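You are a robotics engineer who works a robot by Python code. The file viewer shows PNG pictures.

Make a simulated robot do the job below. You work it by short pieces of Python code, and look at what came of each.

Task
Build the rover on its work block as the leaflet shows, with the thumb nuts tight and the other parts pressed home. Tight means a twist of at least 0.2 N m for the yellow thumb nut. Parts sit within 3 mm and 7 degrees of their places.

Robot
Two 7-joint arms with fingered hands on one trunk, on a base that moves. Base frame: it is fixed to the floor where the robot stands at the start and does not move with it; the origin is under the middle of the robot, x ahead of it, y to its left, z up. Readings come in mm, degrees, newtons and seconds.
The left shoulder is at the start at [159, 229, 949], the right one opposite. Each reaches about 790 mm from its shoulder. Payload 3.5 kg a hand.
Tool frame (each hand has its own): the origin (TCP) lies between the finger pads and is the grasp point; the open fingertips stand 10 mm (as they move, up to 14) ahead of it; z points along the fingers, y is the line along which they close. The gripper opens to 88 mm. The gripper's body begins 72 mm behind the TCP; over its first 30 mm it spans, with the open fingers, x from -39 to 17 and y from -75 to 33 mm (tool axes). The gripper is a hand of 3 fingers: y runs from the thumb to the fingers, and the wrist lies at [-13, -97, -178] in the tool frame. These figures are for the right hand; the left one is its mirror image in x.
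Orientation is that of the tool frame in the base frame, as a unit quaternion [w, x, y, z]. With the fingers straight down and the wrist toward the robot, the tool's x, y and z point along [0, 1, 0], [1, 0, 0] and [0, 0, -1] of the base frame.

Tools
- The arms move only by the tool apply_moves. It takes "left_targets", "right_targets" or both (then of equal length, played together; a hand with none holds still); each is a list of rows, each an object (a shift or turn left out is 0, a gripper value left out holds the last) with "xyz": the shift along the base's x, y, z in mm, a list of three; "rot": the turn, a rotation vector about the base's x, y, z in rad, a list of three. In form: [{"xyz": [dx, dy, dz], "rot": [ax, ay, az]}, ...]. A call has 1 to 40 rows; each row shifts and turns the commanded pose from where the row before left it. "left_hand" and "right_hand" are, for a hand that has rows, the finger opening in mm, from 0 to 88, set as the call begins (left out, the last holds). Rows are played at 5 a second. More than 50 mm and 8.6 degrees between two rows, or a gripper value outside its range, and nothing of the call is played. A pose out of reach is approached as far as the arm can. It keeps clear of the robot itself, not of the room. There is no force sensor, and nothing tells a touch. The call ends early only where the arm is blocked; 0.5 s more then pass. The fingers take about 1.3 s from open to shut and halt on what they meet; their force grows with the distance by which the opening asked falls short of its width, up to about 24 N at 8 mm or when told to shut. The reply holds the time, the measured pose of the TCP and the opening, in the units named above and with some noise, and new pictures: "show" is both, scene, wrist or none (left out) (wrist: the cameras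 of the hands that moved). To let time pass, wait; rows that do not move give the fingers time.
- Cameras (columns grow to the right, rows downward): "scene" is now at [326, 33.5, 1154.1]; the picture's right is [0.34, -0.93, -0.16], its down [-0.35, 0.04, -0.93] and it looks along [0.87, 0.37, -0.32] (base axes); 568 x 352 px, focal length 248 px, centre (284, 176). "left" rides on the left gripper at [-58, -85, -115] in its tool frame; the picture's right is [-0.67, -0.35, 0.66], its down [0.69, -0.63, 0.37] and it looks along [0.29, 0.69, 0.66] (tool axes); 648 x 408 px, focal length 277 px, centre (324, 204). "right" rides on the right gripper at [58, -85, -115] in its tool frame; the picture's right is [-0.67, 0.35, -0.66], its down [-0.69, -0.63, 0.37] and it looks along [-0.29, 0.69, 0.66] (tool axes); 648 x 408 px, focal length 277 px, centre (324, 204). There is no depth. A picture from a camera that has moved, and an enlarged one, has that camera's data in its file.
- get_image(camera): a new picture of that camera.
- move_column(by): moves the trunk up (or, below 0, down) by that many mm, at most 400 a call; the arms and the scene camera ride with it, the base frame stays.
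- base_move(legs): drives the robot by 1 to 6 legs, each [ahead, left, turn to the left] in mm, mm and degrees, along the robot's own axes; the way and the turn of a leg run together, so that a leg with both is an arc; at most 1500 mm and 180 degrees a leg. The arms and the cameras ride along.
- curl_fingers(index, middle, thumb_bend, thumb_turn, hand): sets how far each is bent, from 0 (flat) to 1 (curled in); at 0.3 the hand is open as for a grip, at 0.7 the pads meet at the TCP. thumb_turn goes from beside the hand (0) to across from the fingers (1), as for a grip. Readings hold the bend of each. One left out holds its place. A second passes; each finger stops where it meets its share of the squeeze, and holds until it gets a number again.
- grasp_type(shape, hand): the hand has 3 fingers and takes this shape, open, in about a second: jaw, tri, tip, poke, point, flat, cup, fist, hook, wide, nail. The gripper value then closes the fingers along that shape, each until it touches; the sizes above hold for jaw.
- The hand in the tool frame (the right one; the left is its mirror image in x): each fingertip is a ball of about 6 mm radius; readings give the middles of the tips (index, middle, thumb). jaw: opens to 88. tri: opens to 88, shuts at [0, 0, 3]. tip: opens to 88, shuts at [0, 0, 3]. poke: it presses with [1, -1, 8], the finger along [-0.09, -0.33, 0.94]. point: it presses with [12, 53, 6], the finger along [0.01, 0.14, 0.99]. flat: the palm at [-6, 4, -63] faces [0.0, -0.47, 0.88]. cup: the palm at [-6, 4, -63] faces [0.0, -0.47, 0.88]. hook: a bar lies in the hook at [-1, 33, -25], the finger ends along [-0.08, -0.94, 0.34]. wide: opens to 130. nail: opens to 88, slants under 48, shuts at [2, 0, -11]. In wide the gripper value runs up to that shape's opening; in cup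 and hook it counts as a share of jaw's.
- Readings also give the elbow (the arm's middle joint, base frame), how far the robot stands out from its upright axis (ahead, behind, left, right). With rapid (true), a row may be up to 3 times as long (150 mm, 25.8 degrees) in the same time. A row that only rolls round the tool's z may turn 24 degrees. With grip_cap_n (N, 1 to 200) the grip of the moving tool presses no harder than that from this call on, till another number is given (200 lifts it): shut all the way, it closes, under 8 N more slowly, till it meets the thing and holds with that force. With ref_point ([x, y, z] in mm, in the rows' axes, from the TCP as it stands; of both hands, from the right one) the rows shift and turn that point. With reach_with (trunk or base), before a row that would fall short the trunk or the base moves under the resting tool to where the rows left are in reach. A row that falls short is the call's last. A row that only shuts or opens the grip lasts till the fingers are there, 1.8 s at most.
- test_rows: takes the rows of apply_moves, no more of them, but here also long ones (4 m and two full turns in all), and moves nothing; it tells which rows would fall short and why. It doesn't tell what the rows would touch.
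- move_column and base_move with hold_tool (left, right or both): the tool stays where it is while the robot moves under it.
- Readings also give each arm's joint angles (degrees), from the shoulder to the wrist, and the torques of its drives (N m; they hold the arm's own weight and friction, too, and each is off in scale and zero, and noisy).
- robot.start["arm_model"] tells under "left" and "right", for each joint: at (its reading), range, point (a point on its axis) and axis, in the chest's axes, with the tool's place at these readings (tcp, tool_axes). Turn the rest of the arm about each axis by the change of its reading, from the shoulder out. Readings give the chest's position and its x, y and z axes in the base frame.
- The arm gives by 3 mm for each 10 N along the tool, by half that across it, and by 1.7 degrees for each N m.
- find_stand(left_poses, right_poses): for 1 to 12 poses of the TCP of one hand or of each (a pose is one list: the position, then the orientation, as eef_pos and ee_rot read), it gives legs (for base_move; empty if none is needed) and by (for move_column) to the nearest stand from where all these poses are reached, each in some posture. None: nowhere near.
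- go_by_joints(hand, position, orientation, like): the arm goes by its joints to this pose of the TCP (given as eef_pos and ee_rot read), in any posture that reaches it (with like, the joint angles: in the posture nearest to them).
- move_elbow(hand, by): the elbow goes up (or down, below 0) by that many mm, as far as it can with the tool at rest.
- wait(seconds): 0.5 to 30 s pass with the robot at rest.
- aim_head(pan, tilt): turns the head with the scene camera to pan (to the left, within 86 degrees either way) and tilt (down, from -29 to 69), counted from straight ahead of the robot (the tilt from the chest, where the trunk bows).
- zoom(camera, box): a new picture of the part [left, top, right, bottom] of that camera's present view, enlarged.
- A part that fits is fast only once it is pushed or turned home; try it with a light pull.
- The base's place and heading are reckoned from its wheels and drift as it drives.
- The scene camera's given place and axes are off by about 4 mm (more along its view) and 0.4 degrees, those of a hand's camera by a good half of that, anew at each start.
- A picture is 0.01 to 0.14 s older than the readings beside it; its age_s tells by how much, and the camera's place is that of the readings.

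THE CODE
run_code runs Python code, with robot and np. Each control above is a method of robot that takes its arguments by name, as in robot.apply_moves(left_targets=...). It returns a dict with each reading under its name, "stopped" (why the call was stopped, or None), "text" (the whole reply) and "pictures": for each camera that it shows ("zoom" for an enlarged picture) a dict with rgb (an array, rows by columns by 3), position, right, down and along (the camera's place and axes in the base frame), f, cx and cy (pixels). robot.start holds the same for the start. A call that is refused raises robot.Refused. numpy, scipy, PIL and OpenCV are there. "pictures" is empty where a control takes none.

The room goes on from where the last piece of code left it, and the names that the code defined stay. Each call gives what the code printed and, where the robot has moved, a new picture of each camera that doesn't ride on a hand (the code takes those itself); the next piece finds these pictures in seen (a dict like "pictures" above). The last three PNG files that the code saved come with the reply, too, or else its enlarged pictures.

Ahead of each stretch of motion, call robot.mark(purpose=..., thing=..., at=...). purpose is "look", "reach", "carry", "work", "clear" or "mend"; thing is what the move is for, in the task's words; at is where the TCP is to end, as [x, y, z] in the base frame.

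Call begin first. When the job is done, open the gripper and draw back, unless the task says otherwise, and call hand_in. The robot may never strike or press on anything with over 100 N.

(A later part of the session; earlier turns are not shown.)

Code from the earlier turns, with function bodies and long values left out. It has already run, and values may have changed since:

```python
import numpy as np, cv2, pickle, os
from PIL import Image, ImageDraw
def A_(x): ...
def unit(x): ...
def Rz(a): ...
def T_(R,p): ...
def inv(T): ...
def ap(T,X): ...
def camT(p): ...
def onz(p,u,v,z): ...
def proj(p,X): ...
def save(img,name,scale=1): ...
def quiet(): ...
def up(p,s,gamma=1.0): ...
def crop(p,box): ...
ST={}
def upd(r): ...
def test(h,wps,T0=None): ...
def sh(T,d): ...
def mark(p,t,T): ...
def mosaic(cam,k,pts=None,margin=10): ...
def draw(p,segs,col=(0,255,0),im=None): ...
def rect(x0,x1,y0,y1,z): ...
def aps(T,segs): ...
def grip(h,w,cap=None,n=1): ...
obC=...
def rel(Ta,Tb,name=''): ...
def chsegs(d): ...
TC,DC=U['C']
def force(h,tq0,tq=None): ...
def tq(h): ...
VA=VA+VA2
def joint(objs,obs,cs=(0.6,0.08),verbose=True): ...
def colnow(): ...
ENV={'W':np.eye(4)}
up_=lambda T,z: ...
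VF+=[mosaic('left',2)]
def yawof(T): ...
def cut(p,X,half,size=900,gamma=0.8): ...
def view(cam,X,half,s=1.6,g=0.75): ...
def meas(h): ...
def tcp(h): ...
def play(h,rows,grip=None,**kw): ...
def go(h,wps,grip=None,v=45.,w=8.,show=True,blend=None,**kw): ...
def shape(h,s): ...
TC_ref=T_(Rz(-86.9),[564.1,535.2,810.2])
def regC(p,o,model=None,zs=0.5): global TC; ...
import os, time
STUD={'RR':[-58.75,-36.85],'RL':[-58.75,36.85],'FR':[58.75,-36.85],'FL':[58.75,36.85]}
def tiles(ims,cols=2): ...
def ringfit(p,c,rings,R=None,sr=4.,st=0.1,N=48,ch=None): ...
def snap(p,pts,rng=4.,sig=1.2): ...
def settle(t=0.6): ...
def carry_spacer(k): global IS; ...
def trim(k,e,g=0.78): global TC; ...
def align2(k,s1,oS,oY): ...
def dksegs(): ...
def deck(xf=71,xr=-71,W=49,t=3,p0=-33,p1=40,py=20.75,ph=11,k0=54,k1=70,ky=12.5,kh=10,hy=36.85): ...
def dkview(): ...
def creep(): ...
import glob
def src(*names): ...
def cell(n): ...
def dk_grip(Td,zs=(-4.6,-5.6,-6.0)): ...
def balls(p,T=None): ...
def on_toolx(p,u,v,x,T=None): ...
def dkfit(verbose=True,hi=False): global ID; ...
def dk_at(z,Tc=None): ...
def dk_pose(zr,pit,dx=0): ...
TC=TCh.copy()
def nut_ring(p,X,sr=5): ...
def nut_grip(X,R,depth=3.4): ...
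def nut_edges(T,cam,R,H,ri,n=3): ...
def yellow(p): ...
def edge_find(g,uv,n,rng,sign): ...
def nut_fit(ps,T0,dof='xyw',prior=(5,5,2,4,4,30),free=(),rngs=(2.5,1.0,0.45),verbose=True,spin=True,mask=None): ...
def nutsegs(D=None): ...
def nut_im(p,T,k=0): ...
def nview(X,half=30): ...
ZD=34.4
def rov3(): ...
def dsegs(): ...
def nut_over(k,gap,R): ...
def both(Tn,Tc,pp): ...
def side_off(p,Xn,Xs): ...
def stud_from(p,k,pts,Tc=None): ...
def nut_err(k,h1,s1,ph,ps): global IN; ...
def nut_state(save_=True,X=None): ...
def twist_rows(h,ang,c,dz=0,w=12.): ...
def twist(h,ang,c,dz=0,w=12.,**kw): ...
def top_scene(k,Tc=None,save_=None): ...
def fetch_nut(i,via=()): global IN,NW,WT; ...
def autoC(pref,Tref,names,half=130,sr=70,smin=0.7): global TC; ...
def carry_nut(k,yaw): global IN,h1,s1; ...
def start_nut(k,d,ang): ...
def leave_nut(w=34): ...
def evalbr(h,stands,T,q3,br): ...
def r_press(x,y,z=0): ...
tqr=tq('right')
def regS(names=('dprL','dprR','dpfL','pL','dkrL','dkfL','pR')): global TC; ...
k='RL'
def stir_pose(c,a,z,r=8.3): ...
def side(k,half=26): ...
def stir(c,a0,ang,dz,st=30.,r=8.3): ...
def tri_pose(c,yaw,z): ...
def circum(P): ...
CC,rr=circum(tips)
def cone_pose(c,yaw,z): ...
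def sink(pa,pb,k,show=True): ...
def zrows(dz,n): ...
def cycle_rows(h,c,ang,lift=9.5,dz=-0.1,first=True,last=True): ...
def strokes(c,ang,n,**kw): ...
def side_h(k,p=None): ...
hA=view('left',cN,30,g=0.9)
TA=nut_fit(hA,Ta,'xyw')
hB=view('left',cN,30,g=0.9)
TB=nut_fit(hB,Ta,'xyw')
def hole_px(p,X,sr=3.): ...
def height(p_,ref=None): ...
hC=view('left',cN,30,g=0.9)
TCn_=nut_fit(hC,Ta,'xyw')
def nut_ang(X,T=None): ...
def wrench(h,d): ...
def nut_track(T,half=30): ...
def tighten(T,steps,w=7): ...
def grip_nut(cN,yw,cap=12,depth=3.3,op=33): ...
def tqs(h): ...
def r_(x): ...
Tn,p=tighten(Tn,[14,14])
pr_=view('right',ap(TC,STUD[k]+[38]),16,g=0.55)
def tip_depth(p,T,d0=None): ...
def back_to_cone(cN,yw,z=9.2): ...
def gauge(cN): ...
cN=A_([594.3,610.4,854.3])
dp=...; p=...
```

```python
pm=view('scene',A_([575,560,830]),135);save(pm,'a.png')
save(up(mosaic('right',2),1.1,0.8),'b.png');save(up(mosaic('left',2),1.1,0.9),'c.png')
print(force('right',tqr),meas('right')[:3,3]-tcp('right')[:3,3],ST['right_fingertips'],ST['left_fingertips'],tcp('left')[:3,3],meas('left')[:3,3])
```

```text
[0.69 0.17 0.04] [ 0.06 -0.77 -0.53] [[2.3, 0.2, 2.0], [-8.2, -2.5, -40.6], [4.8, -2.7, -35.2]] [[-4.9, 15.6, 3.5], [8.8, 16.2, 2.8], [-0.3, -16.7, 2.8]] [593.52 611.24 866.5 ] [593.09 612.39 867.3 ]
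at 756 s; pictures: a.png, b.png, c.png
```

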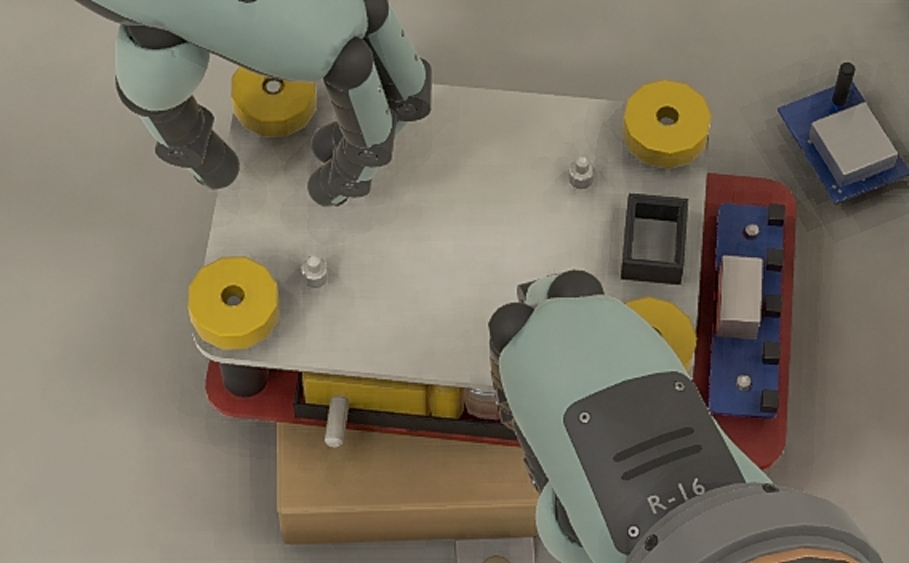

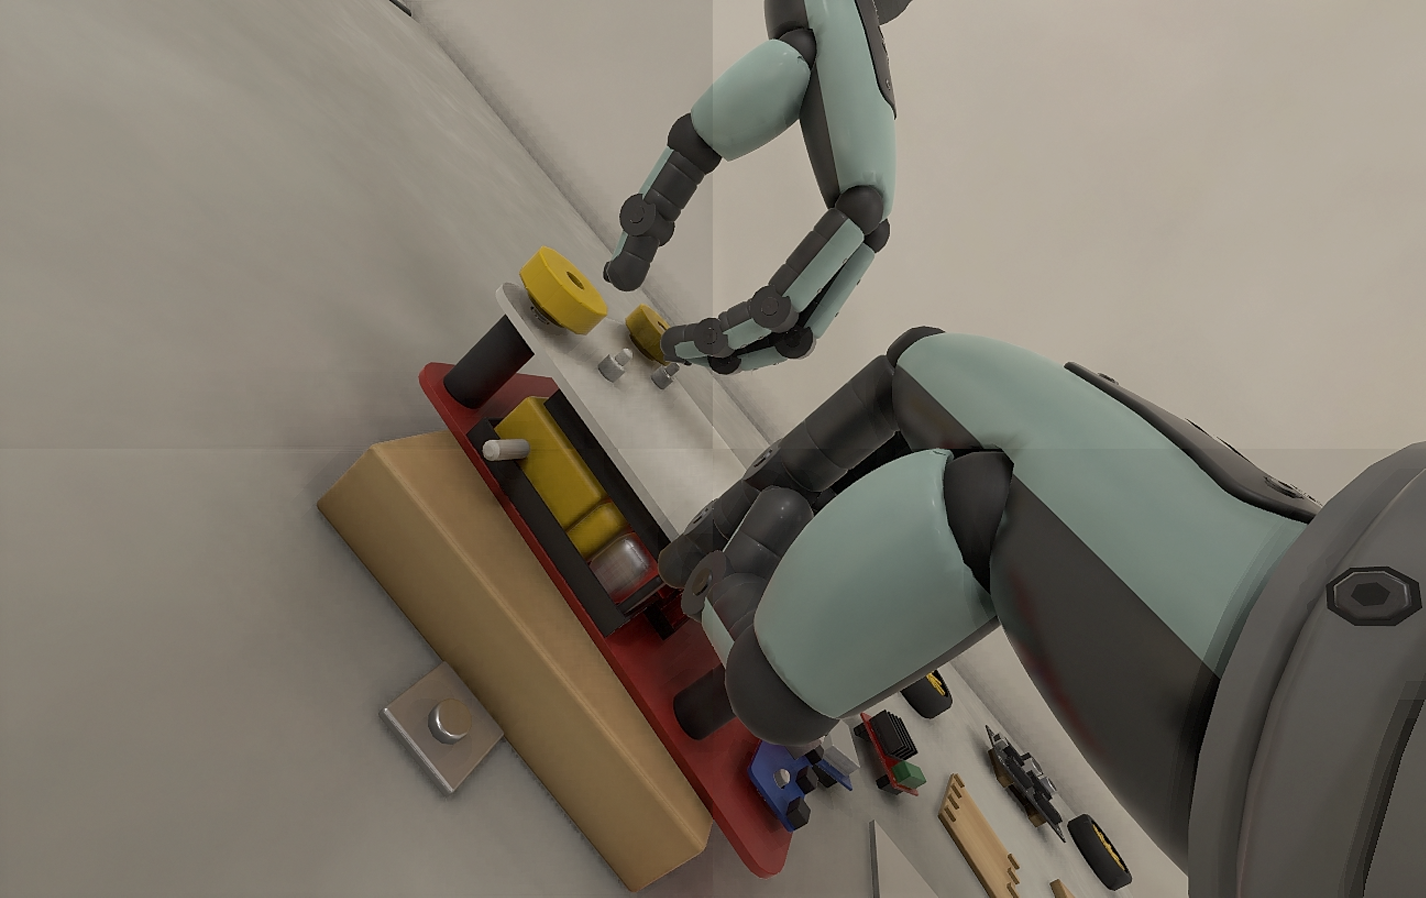

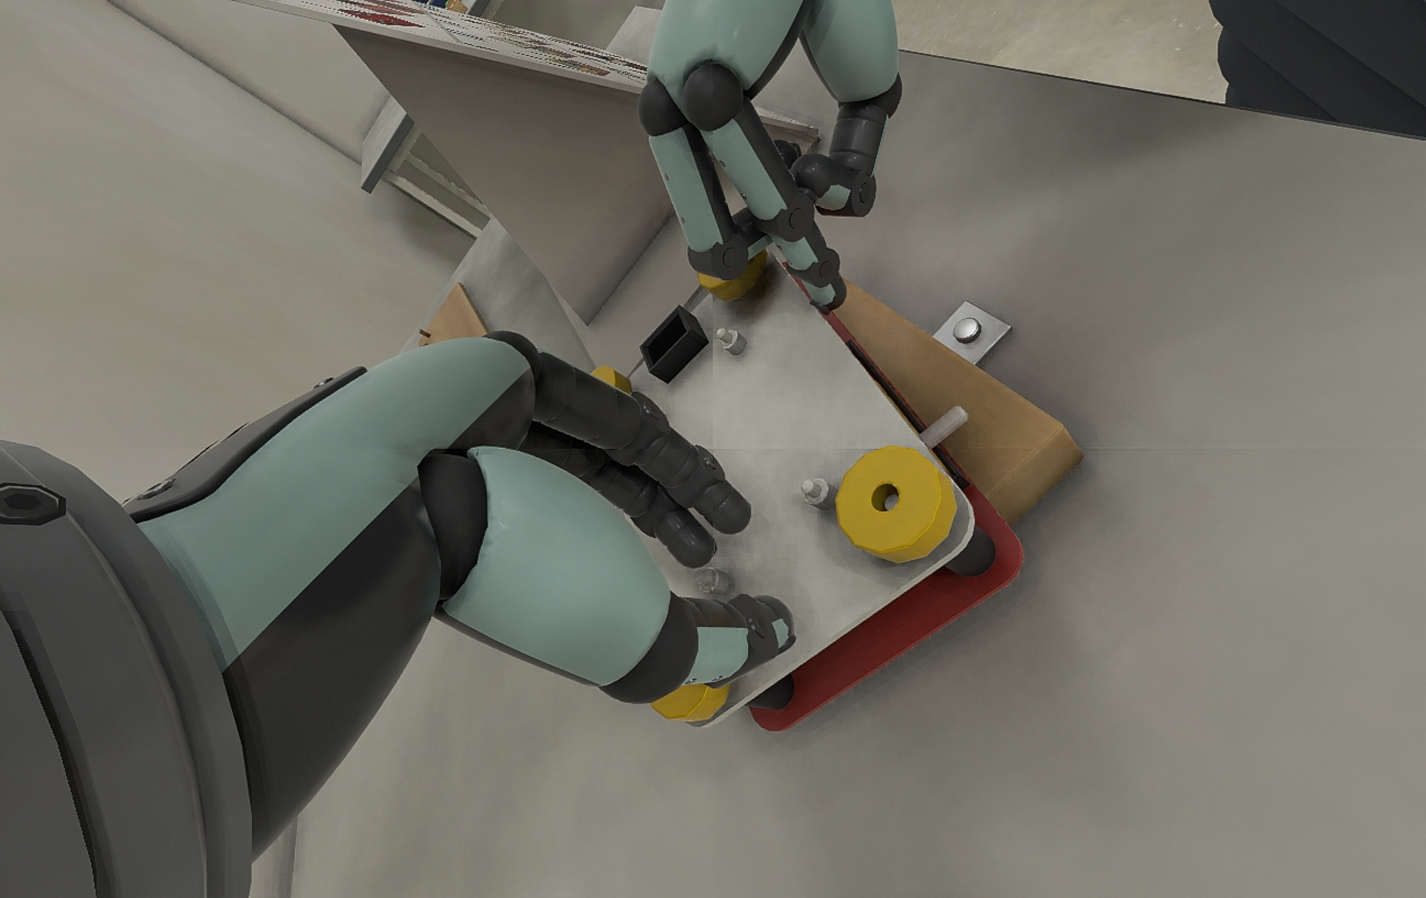

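```python
fs_=sorted(glob.glob('**/*_zoom.png',recursive=True),key=lambda f:int(os.path.basename(f).split('_')[0]));print(len(fs_),fs_[-18:])
ims=[]
for f in fs_[-17:-9]:
    im=np.ascontiguousarray(np.asarray(Image.open(f).convert('RGB').resize((486,306))));cv2.putText(im,os.path.basename(f),(5,20),0,0.6,(255,0,0),2);ims.append(im)
save(tiles(ims,3),'a.png')
```

```text
762 ['pics/2134_zoom.png', 'pics/2137_zoom.png', 'pics/2139_zoom.png', 'pics/2141_zoom.png', 'pics/2149_zoom.png', 'pics/2152_zoom.png', 'pics/2155_zoom.png', 'pics/2158_zoom.png', 'pics/2160_zoom.png', 'pics/2163_zoom.png', 'pics/2165_zoom.png', 'pics/2166_zoom.png', 'pics/2167_zoom.png', 'pics/2168_zoom.png', 'pics/2170_zoom.png', 'pics/2171_zoom.png', 'pics/2172_zoom.png', 'pics/2173_zoom.png']
Traceback (most recent call last):
  File "code311", line 4, in <module>
    im=np.ascontiguousarray(np.asarray(Image.open(f).convert('RGB').resize((486,306))));cv2.putText(im,os.path.basename(f),(5,20),0,0.6,(255,0,0),2);ims.append(im)
                                                                                        ~~~~~~~~~~~^^^^^^^^^^^^^^^^^^^^^^^^^^^^^^^^^^^^^^^^^^^^^^^^^
cv2.error: OpenCV(4.12.0) :-1: error: (-5:Bad argument) in function 'putText'
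> Overload resolution failed:
>  - img marked as output argument, but provided NumPy array marked as readonly
>  - Expected Ptr<cv::UMat> for argument 'img'
at 756 s; pictures: none, as the robot has not moved
```

```python
ims=[]
for f in fs_[-17:-9]:
    im=np.array(Image.open(f).convert('RGB').resize((486,306)));cv2.putText(im,os.path.basename(f),(5,20),0,0.6,(255,0,0),2);ims.append(im)
save(tiles(ims,3),'a.png');print(sorted(glob.glob('pics/21[345]*')))
```

```text
['pics/2130_zoom.json', 'pics/2130_zoom.png', 'pics/2131_scene.json', 'pics/2131_scene.png', 'pics/2133_left.json', 'pics/2133_left.png', 'pics/2134_zoom.json', 'pics/2134_zoom.png', 'pics/2136_left.json', 'pics/2136_left.png', 'pics/2137_zoom.json', 'pics/2137_zoom.png', 'pics/2138_right.json', 'pics/2138_right.png', 'pics/2139_zoom.json', 'pics/2139_zoom.png', 'pics/213_zoom.json', 'pics/213_zoom.png', 'pics/2140_right.json', 'pics/2140_right.png', 'pics/2141_zoom.json', 'pics/2141_zoom.png', 'pics/2142_scene.json', 'pics/2142_scene.png', 'pics/2143_right.json', 'pics/2143_right.png', 'pics/2146_left.json', 'pics/2146_left.png', 'pics/2148_left.json', 'pics/2148_left.png', 'pics/2149_zoom.json', 'pics/2149_zoom.png', 'pics/214_zoom.json', 'pics/214_zoom.png', 'pics/2151_left.json', 'pics/2151_left.png', 'pics/2152_zoom.json', 'pics/2152_zoom.png', 'pics/2154_left.json', 'pics/2154_left.png', 'pics/2155_zoom.json', 'pics/2155_zoom.png', 'pics/2157_left.json', 'pics/2157_left.png', 'pics/2158_zoom.json', 'pics/2158_zoom.png', 'pics/2159_right.json', 'pics/2159_right.png', 'pics/215_zoom.json', 'pics/215_zoom.png']
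at 756 s; pictures: a.png
```

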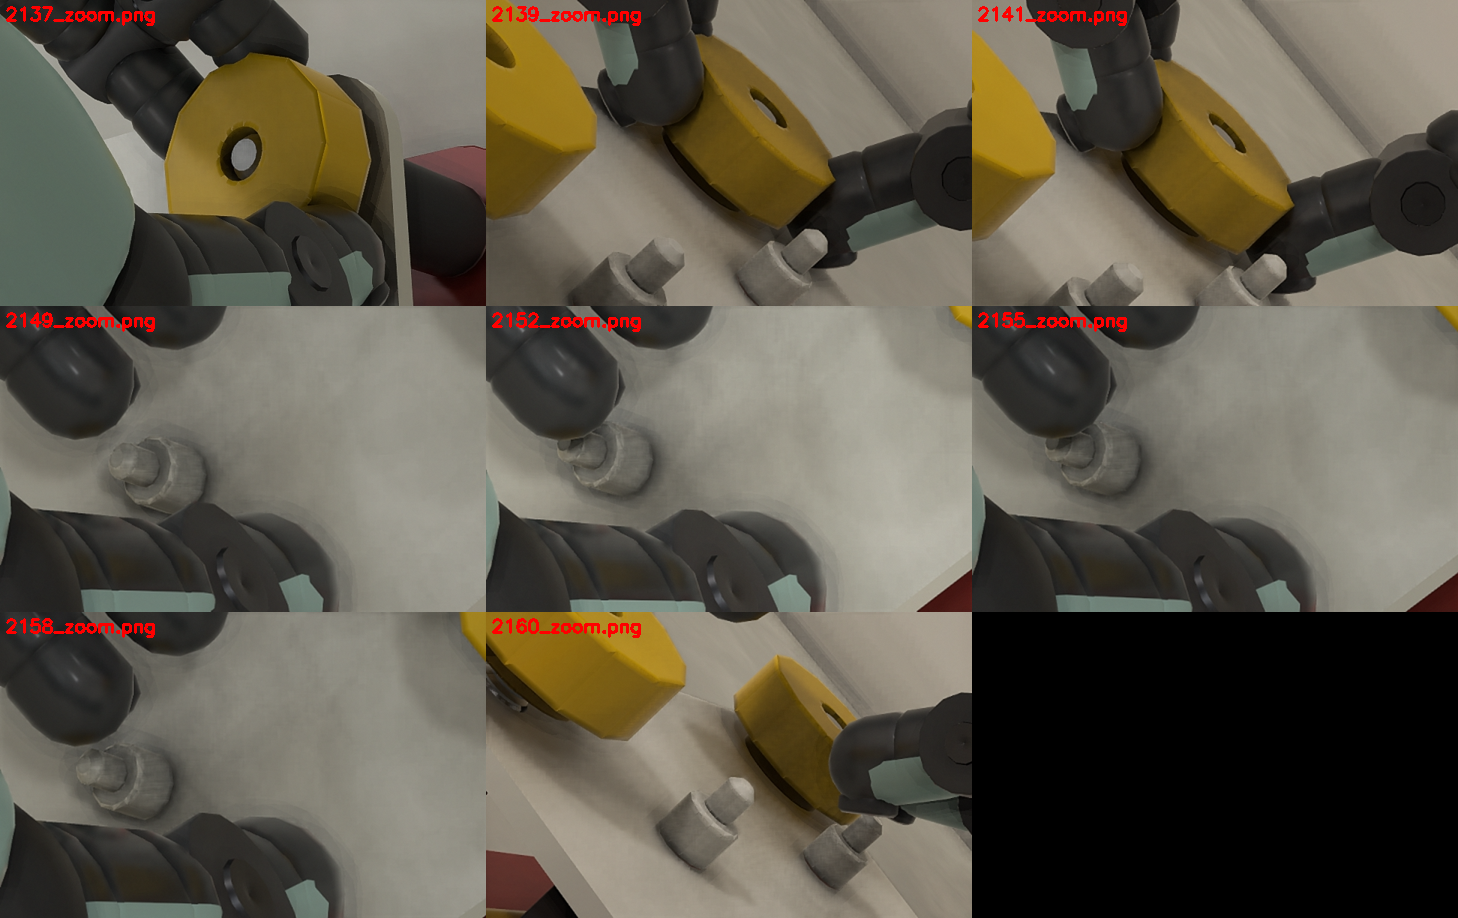

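```python
ims=[]
for f in ('pics/2136_left.png','pics/2146_left.png','pics/2148_left.png','pics/2143_right.png'):
    ims.append(np.array(Image.open(f).convert('RGB')));print(f,open(f[:-3]+'json').read()[:330])
save(tiles(ims,2),'a.png');print(sorted(glob.glob('pics/214*')))
```

```text
pics/2136_left.png {"position": [686.8, 565.7, 967.4], "right": [0.7529, 0.0279, -0.6576], "down": [-0.2867, -0.8855, -0.3659], "along": [-0.5924, 0.4639, -0.6585], "f": 277.4, "cx": 324.0, "cy": 204.0, "age_s": 0.029}
pics/2146_left.png {"position": [686.5, 566.2, 981.5], "right": [0.7531, 0.0242, -0.6575], "down": [-0.2893, -0.8853, -0.364], "along": [-0.5909, 0.4643, -0.6598], "f": 277.4, "cx": 324.0, "cy": 204.0, "age_s": 0.02}
pics/2148_left.png {"position": [534.2, 699.0, 982.6], "right": [-0.6679, 0.3551, -0.6541], "down": [0.6908, 0.6226, -0.3675], "along": [0.2767, -0.6973, -0.6611], "f": 277.4, "cx": 324.0, "cy": 204.0, "age_s": 0.046}
pics/2143_right.png {"position": [385.0, 543.4, 910.3], "right": [0.2486, -0.6242, 0.7407], "down": [-0.0945, -0.7767, -0.6228], "along": [0.964, 0.0848, -0.2521], "f": 277.4, "cx": 324.0, "cy": 204.0, "age_s": 0.036}
['pics/2140_right.json', 'pics/2140_right.png', 'pics/2141_zoom.json', 'pics/2141_zoom.png', 'pics/2142_scene.json', 'pics/2142_scene.png', 'pics/2143_right.json', 'pics/2143_right.png', 'pics/2146_left.json', 'pics/2146_left.png', 'pics/2148_left.json', 'pics/2148_left.png', 'pics/2149_zoom.json', 'pics/2149_zoom.png', 'pics/214_zoom.json', 'pics/214_zoom.png']
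at 756 s; pictures: a.png
```

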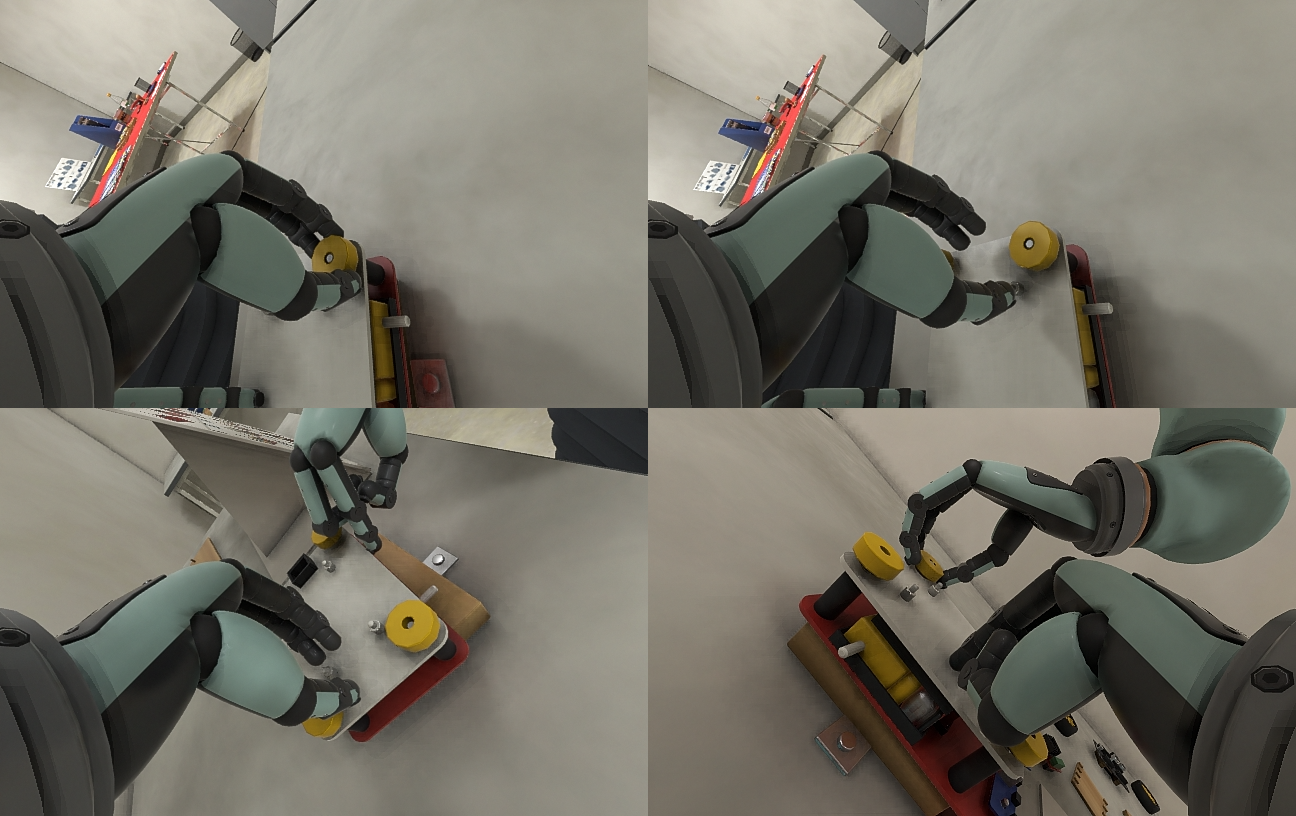

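```python
print(obC, TC_ref)
for V in (VF[0],VA[0]): print(V['cam'],V['rgb'].shape,V['position'],V.get('W'))
c1_=cut(VF[0],ap(TC_ref,[10,-20,-10]),120,1000,0.8);c2_=cut(VA[0],ap(TC_ref,[10,-20,-10]),120,1000,0.8)
save(tiles([draw(c_,aps(TC_ref,chsegs(DC))) for c_ in (c1_,c2_)],1),'a.png')
pm=up(crop(mosaic('scene',6,ap(TC,rect(-90,110,-80,100,0)),margin=5),[1480,950,2080,1400]),2,0.8);save(pm,'b.png')
```

```text
[({'position': array([ 315.5,  596. , 1259.6]), 'right': array([-0.2 , -0.98,  0.  ]), 'down': array([-0.83,  0.17, -0.53]), 'along': array([ 0.52, -0.11, -0.85]), 'f': 2347.6, 'cx': 565.6, 'cy': 263.4, 'age_s': 0.045, 'rgb': array([[[145, 138, 123],
        [145, 138, 123],
        [145, 138, 123],
        ...,
        [149, 144, 129],
        [147, 142, 127],
        [146, 142, 126]],

       [[145, 138, 123],
        [145, 138, 123],
        [145, 138, 123],
        ...,
        [150, 144, 130],
        [148, 143, 128],
        [147, 142, 127]],

       [[145, 138, 124],
        [145, 138, 124],
        [145, 138, 124],
        ...,
        [151, 145, 131],
        [149, 144, 130],
        [148, 144, 129]],

       ...,

       [[137, 130, 117],
        [137, 130, 118],
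        [139, 131, 119],
        ...,
        [144, 136, 123],
        [143, 135, 123],
        [143, 135, 123]],

       [[137, 129, 116],
        [137, 130, 117],
        [138, 131, 118],
        ...,
        [143, 136, 123],
        [144, 136, 123],
        [144, 136, 123]],

       [[137, 129, 116],
        [137, 129, 116],
        [138, 131, 118],
        ...,
        [143, 136, 123],
        [144, 136, 123],
        [144, 136, 123]]], shape=(704, 1136, 3), dtype=uint8), 'cam': 'scene'}, {'srL': (311, 191), 'sfL': (841, 83), 'srR': (382, 495), 'sfR': (953, 368), 'pL': (962, 193), 'pR': (1040, 384), 'hrL': (402, 327), 'hfL': (753, 254), 'hfR': (816, 434), 'hrR': (448, 516), 'mroL': (386, 228), 'mfoL': (679, 169), 'mfiL': (706, 251), 'mriL': (408, 313), 'mroR': (481, 609), 'mfoR': (804, 538), 'mfiR': (775, 444), 'mriR': (456, 514), 'mrobR': (485, 625), 'mfobR': (799, 555)}), ({'position': array([ 393.9,  457.6, 1239. ]), 'right': array([ 0.52, -0.14,  0.84]), 'down': array([-0.09, -0.99, -0.11]), 'along': array([ 0.85, -0.02, -0.53]), 'f': 1342.8, 'cx': 1568.6, 'cy': 620.8, 'age_s': 0.045, 'rgb': array([[[145, 139, 127],
        [145, 139, 127],
        [146, 140, 127],
        ...,
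        [169, 163, 151],
        [169, 163, 152],
        [169, 163, 152]],

       [[145, 139, 127],
        [146, 139, 128],
        [146, 140, 128],
        ...,
        [169, 163, 151],
        [169, 163, 151],
        [169, 163, 152]],

       [[146, 139, 128],
        [146, 139, 129],
        [146, 140, 129],
        ...,
        [169, 163, 150],
        [169, 162, 150],
        [169, 162, 150]],

       ...,

       [[149, 142, 131],
        [149, 142, 131],
        [148, 142, 130],
        ...,
        [ 55,  54,  52],
        [ 55,  54,  51],
        [ 54,  52,  51]],

       [[150, 144, 132],
        [149, 143, 132],
        [148, 142, 131],
        ...,
        [ 54,  52,  51],
        [ 54,  52,  50],
        [ 52,  51,  50]],

       [[150, 144, 132],
        [150, 144, 132],
        [149, 143, 131],
        ...,
        [ 52,  52,  50],
        [ 52,  51,  50],
        [ 52,  51,  50]]], shape=(816, 1296, 3), dtype=uint8), 'cam': 'right'}, {'srL': (715, 198), 'sfL': (805, 619), 'srR': (377, 160), 'sfR': (493, 666), 'pL': (713, 741), 'pR': (506, 786), 'hfL': (668, 570), 'hrL': (608, 285), 'mroL': (708, 294), 'mfoL': (756, 524), 'mroR': (272, 271), 'mfoR': (338, 561), 'mriL': (620, 290), 'mrobR': (258, 279), 'mfobR': (325, 562)})] [[  0.05   1.     0.   564.1 ]
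 [ -1.     0.05  -0.   535.2 ]
 [ -0.     0.     1.   810.2 ]
 [  0.     0.     0.     1.  ]]
scene (1408, 2272, 3) [ 361.4  517.4 1324.3] None
scene (1408, 2272, 3) [ 315.5  596.  1259.6] None
at 756 s; pictures: a.png, b.png
```

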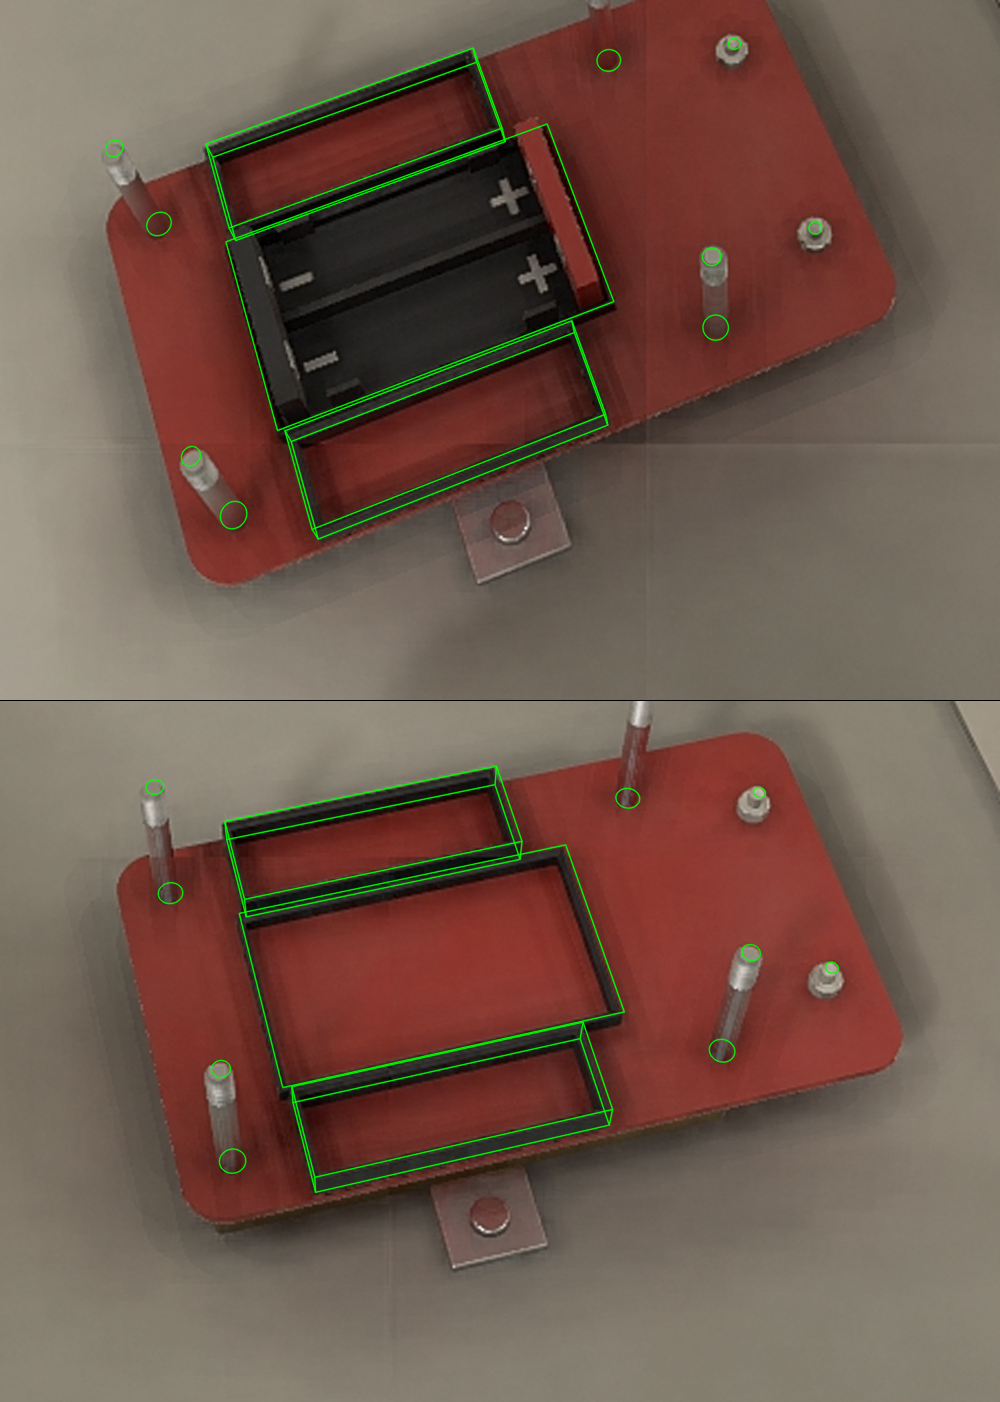

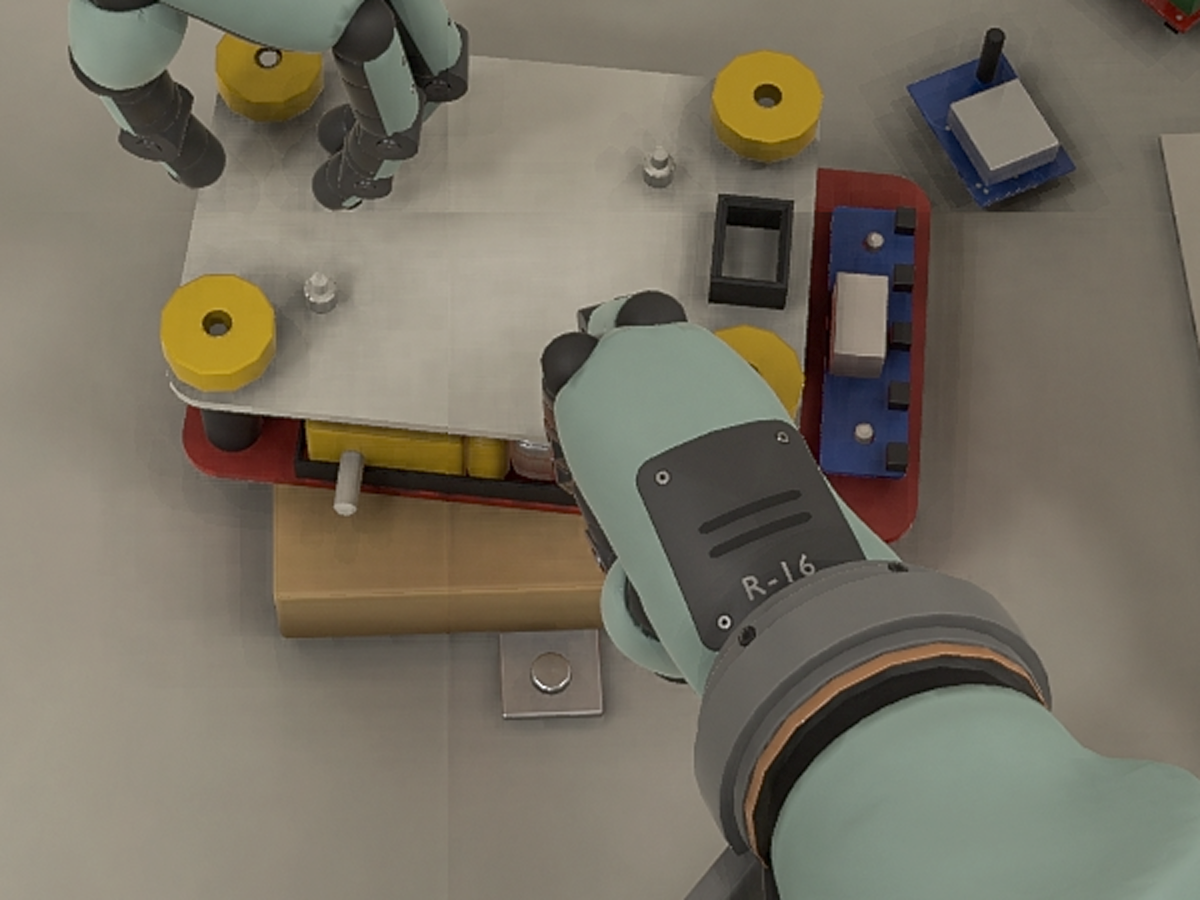

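```python
def brk(p,pts): return A_([onz(p,*pts[0],781),onz(p,*pts[1],781),onz(p,*pts[2],784.5)])
Ba=ap(inv(TC_ref),brk(c2_,[(453,567),(547,546),(490,515)]));Bf=ap(inv(TC_ref),brk(c1_,[(478,582),(570,546),(510,521)]));print(Ba,Bf)
Bc=brk(pm,[(503,716),(602,714),(551,673)]);e=snap(pm,[(300,636),(400,634),(480,632)],rng=4);E=A_([onz(pm,*q,778.5) for q in e]);e2=A_([onz(pm,*q,806.5) for q in snap(pm,[(274,500),(275,540),(276,580)],rng=4)])
print(Bc,np.degrees(np.arctan2(*(E[-1]-E[0])[1::-1])),np.degrees(np.arctan2(*(Bc[1]-Bc[0])[1::-1])),np.degrees(np.arctan2(*(e2[0]-e2[-1])[1::-1]))-90)
BRK=(Ba+Bf)/2
om={'dprR':(318,277),'dpfL':(659,152),'pL':(875,239),'pR':(863,431),'dkrL':(718,195),'dkfL':(795,199),'dkfR':(788,288),'dkrR':(710,284)}
TC=sh(TC,[30,10,0]);regC(pm,om,rov3());save(draw(pm,aps(TC,dsegs())),'a.png')
```

```text
[[-12.75 -62.8  -29.2 ]
 [ 10.25 -63.08 -29.2 ]
 [ -1.32 -53.62 -25.7 ]] [[-12.12 -63.11 -29.2 ]
 [ 10.71 -63.31 -29.2 ]
 [ -0.71 -53.75 -25.7 ]]
[[492.17 556.15 781.  ]
 [493.48 532.96 781.  ]
 [501.89 545.17 784.5 ]] -86.24595850532243 -86.7694897795944 -85.82051760662866
C [584.94 560.61 809.92] [ -0.02  -0.03 -95.17] sd [0.7  0.86 0.55 0.1  0.1  0.23] 
 rms 0.53 [('s0.dkfL', 0.86), ('s0.dkrR', 0.53), ('s0.pL', 0.52)] cam dev [0.09]
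at 756 s; pictures: a.png
```

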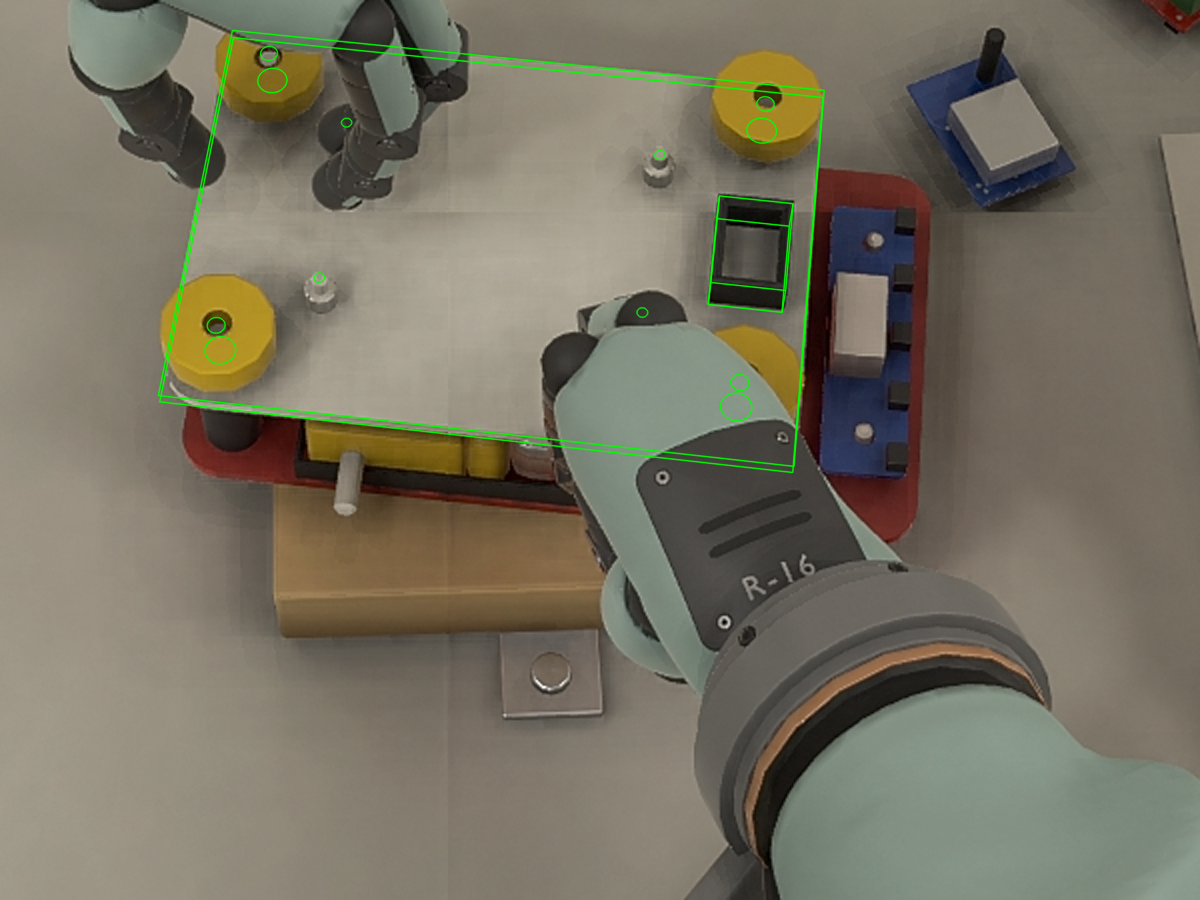

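```python
THOME=T_(Rz(-86.2),[555.7,547.7,809.7]);ENV['W']=THOME@inv(TC_ref)
def regC(p,o,model=None,zs=0.5):
    global TC
    T0=T_(Rz(yawof(TC)),[TC[0,3],TC[1,3],809.6])
    U=joint({'C':dict(m=model or rov3(),T=T0,prior=[50,50,zs,.1,.1,9])},[(p,{'C':o})],cs=(.3,.05));TC=U['C'][0];return TC
Tg,G,_=dk_grip(TC@T_(np.eye(3),[2,0,ZD]),zs=(-5,-6,-6));mark('mend','chassis',Tg)
Tr0=tcp('right');Trb=sh(Tr0,[-80,-22,45])
test('right',[sh(Tr0,[-8,0,6]),Trb]);go('right',[(sh(Tr0,[-10,0,8]),7),Trb],v=25)
go('left',[up_(tcp('left'),16)],v=10,show=False);shape('left','wide')
t=test('left',[up_(Tg,45),Tg])
go('left',[up_(Tg,45),(up_(Tg,24),14)],v=25,w=14 if False else 8,grip=116,grip_cap_n=200,blend=0);settle()
p=up(mosaic('left',3,ap(TC,rect(-85,85,-65,65,34))),0.8,0.9);save(draw(p,aps(TC,dsegs())+balls(p)),'a.png');print(ST['left_fingertips'])
```

```text
every row is in reach
right fingertips at the last pose, as now bent (base frame): [[447.0, 517.0, 888.0], [430.0, 500.0, 923.0], [427.0, 513.0, 919.0]]
right at [447.  515.6 889.1] e [-0.2 -0.7 -0.7] [-0.1  0.1  0.1] w 0.2 q [ 39.  28. -90. 122.  -6. -75.  97.] elb [ 240.  159. 1028.] t 757.4
wide [[-4.5, 67.7, -9.9], [9.6, 67.4, -9.6], [0.4, -68.8, -10.0]]
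every row is in reach
left fingertips at the last pose, as now bent (base frame): [[516.0, 575.0, 851.0], [512.0, 561.0, 852.0], [650.0, 552.0, 848.0]]
left at [583.5 559.7 862.6] e [-0.4  1.   1. ] [-0.1 -0.1 -0.2] w 114.2 q [ 74.  43. -97.  76. -81.  90.  19.] elb [ 572.  772. 1194.] t 763.1
[[-5.3, 63.5, -6.4], [8.4, 63.5, -5.5], [-0.1, -63.7, -6.6]]
at 763 s; pictures: scene, a.png
```

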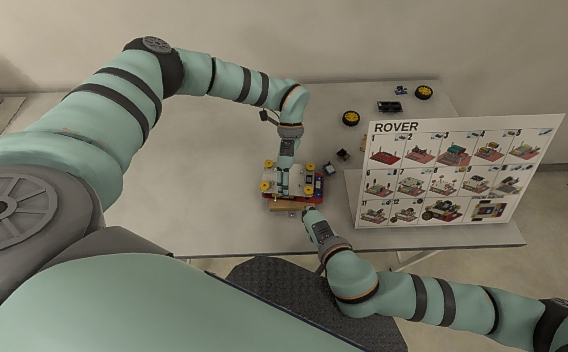

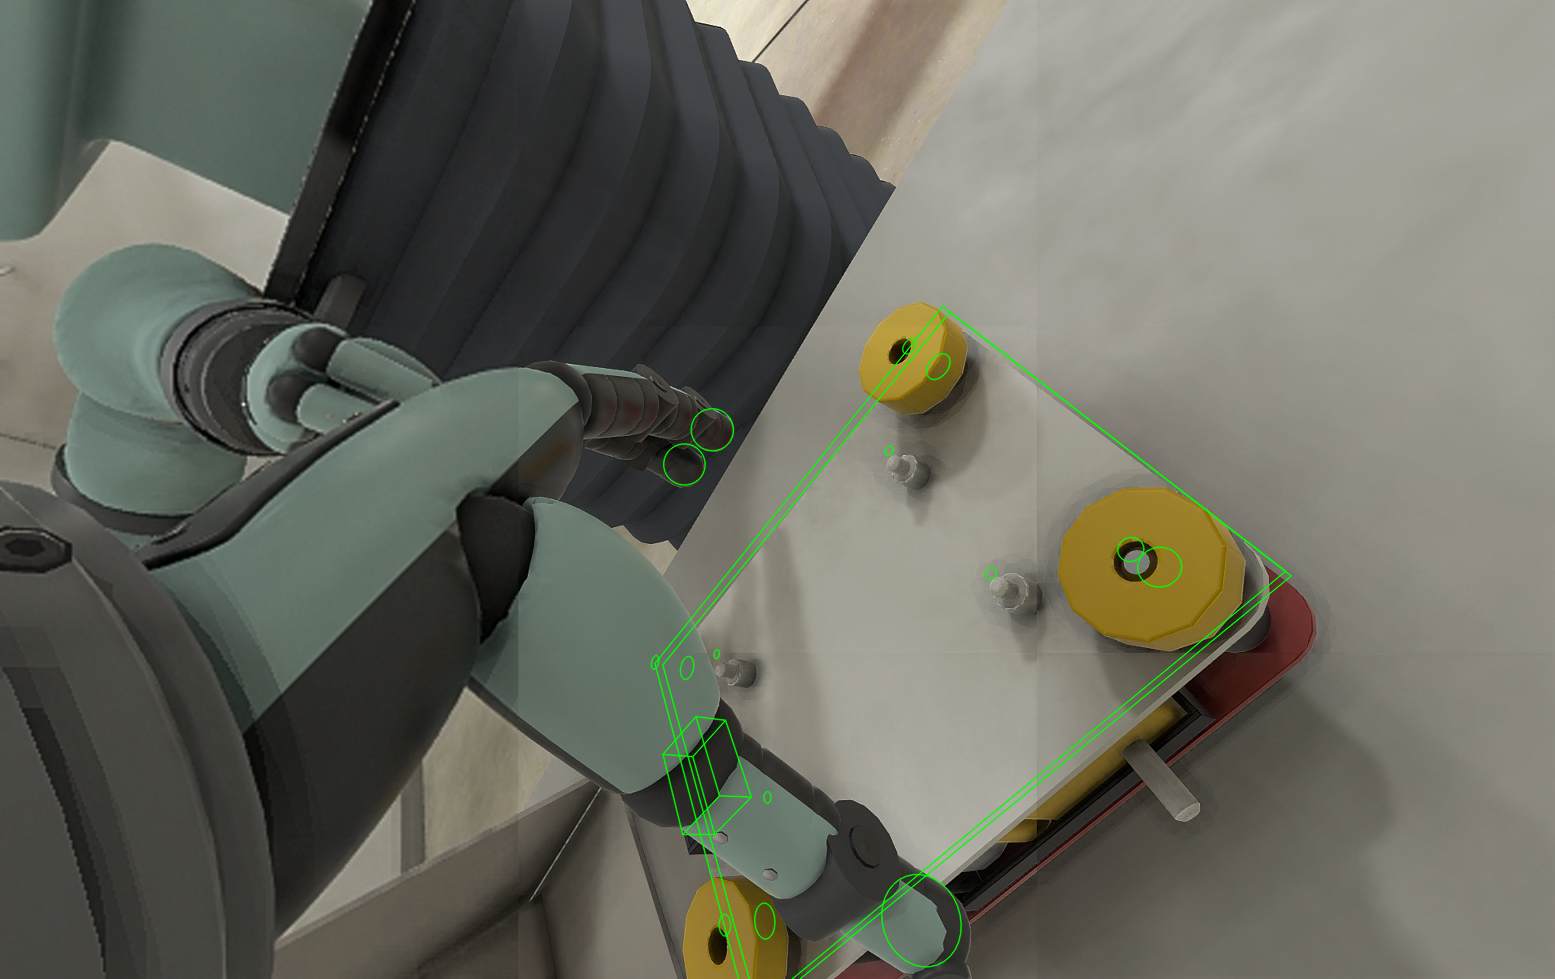

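```python
U=joint({'C':dict(m=rov3(),T=TC,dof='xyzw',prior=[5,5,2,1,1,2])},[(p,{'C':{'dprR':(893,461),'dprL':(999,584),'dpfR':(722,667),'srL':(1137,562)}})],cs=(.01,.01));Tch=U['C'][0];rel(TC,Tch)
Tg,G,_=dk_grip(Tch@T_(np.eye(3),[2,0,ZD]),zs=(-5.5,-6.5,-6.5));th=ap(inv(Tch)@Tg,ST['left_fingertips'][2]);print('thumb',th)
Tg=sh(Tg,Tch[:3,1]*(57.3-th[1]));go('left',[(up_(Tg,12),8),(Tg,6)],blend=0);tq0=tq('left')
grip('left',0,7);upd(robot.wait(seconds=0.8));print(ST['left_fingertips'],force('left',tq0));settle()
p=up(mosaic('left',3,ap(TC,rect(-85,85,-65,65,34))),0.8,0.9);save(draw(p,aps(Tch,dsegs())+balls(p)),'a.png')
pm2=up(crop(mosaic('scene',6,ap(TC,rect(-90,110,-80,100,0)),margin=5),[1480,950,2080,1400]),2,0.8);save(draw(pm2,aps(TC,dsegs())),'b.png')
```

```text
C [586.96 559.25 808.1 ] [ -0.02  -0.03 -94.41] sd [0.25 0.42 0.63 0.26] 
 rms 0.25 [('l0.dprL', 0.3), ('l0.dpfR', 0.24), ('l0.dprR', 0.23)] cam dev [0.]
 offset [ 1.18  2.14 -1.82] rot [-0.    0.    0.76]
thumb [ 1.87 62.48 32.87]
left at [580.3 558.7 836.3] e [-0.1  1.4  0.6] [-0.2  0.1 -0.6] w 114.2 q [ 71.  40. -97.  73. -81.  89.  18.] elb [ 571.  766. 1178.] t 764.3
width 99.6 tips [[-4.7, 51.3, 1.2], [8.6, 47.4, 3.4], [-0.3, -64.0, -7.0]] pos [578.5, 559.4, 837.9] None
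[[-4.6, 49.4, 2.2], [7.9, 46.2, 2.7], [0.2, -61.8, -5.0]] [ 0.55 -0.17 -1.94]
at 766 s; pictures: scene, a.png, b.png
```

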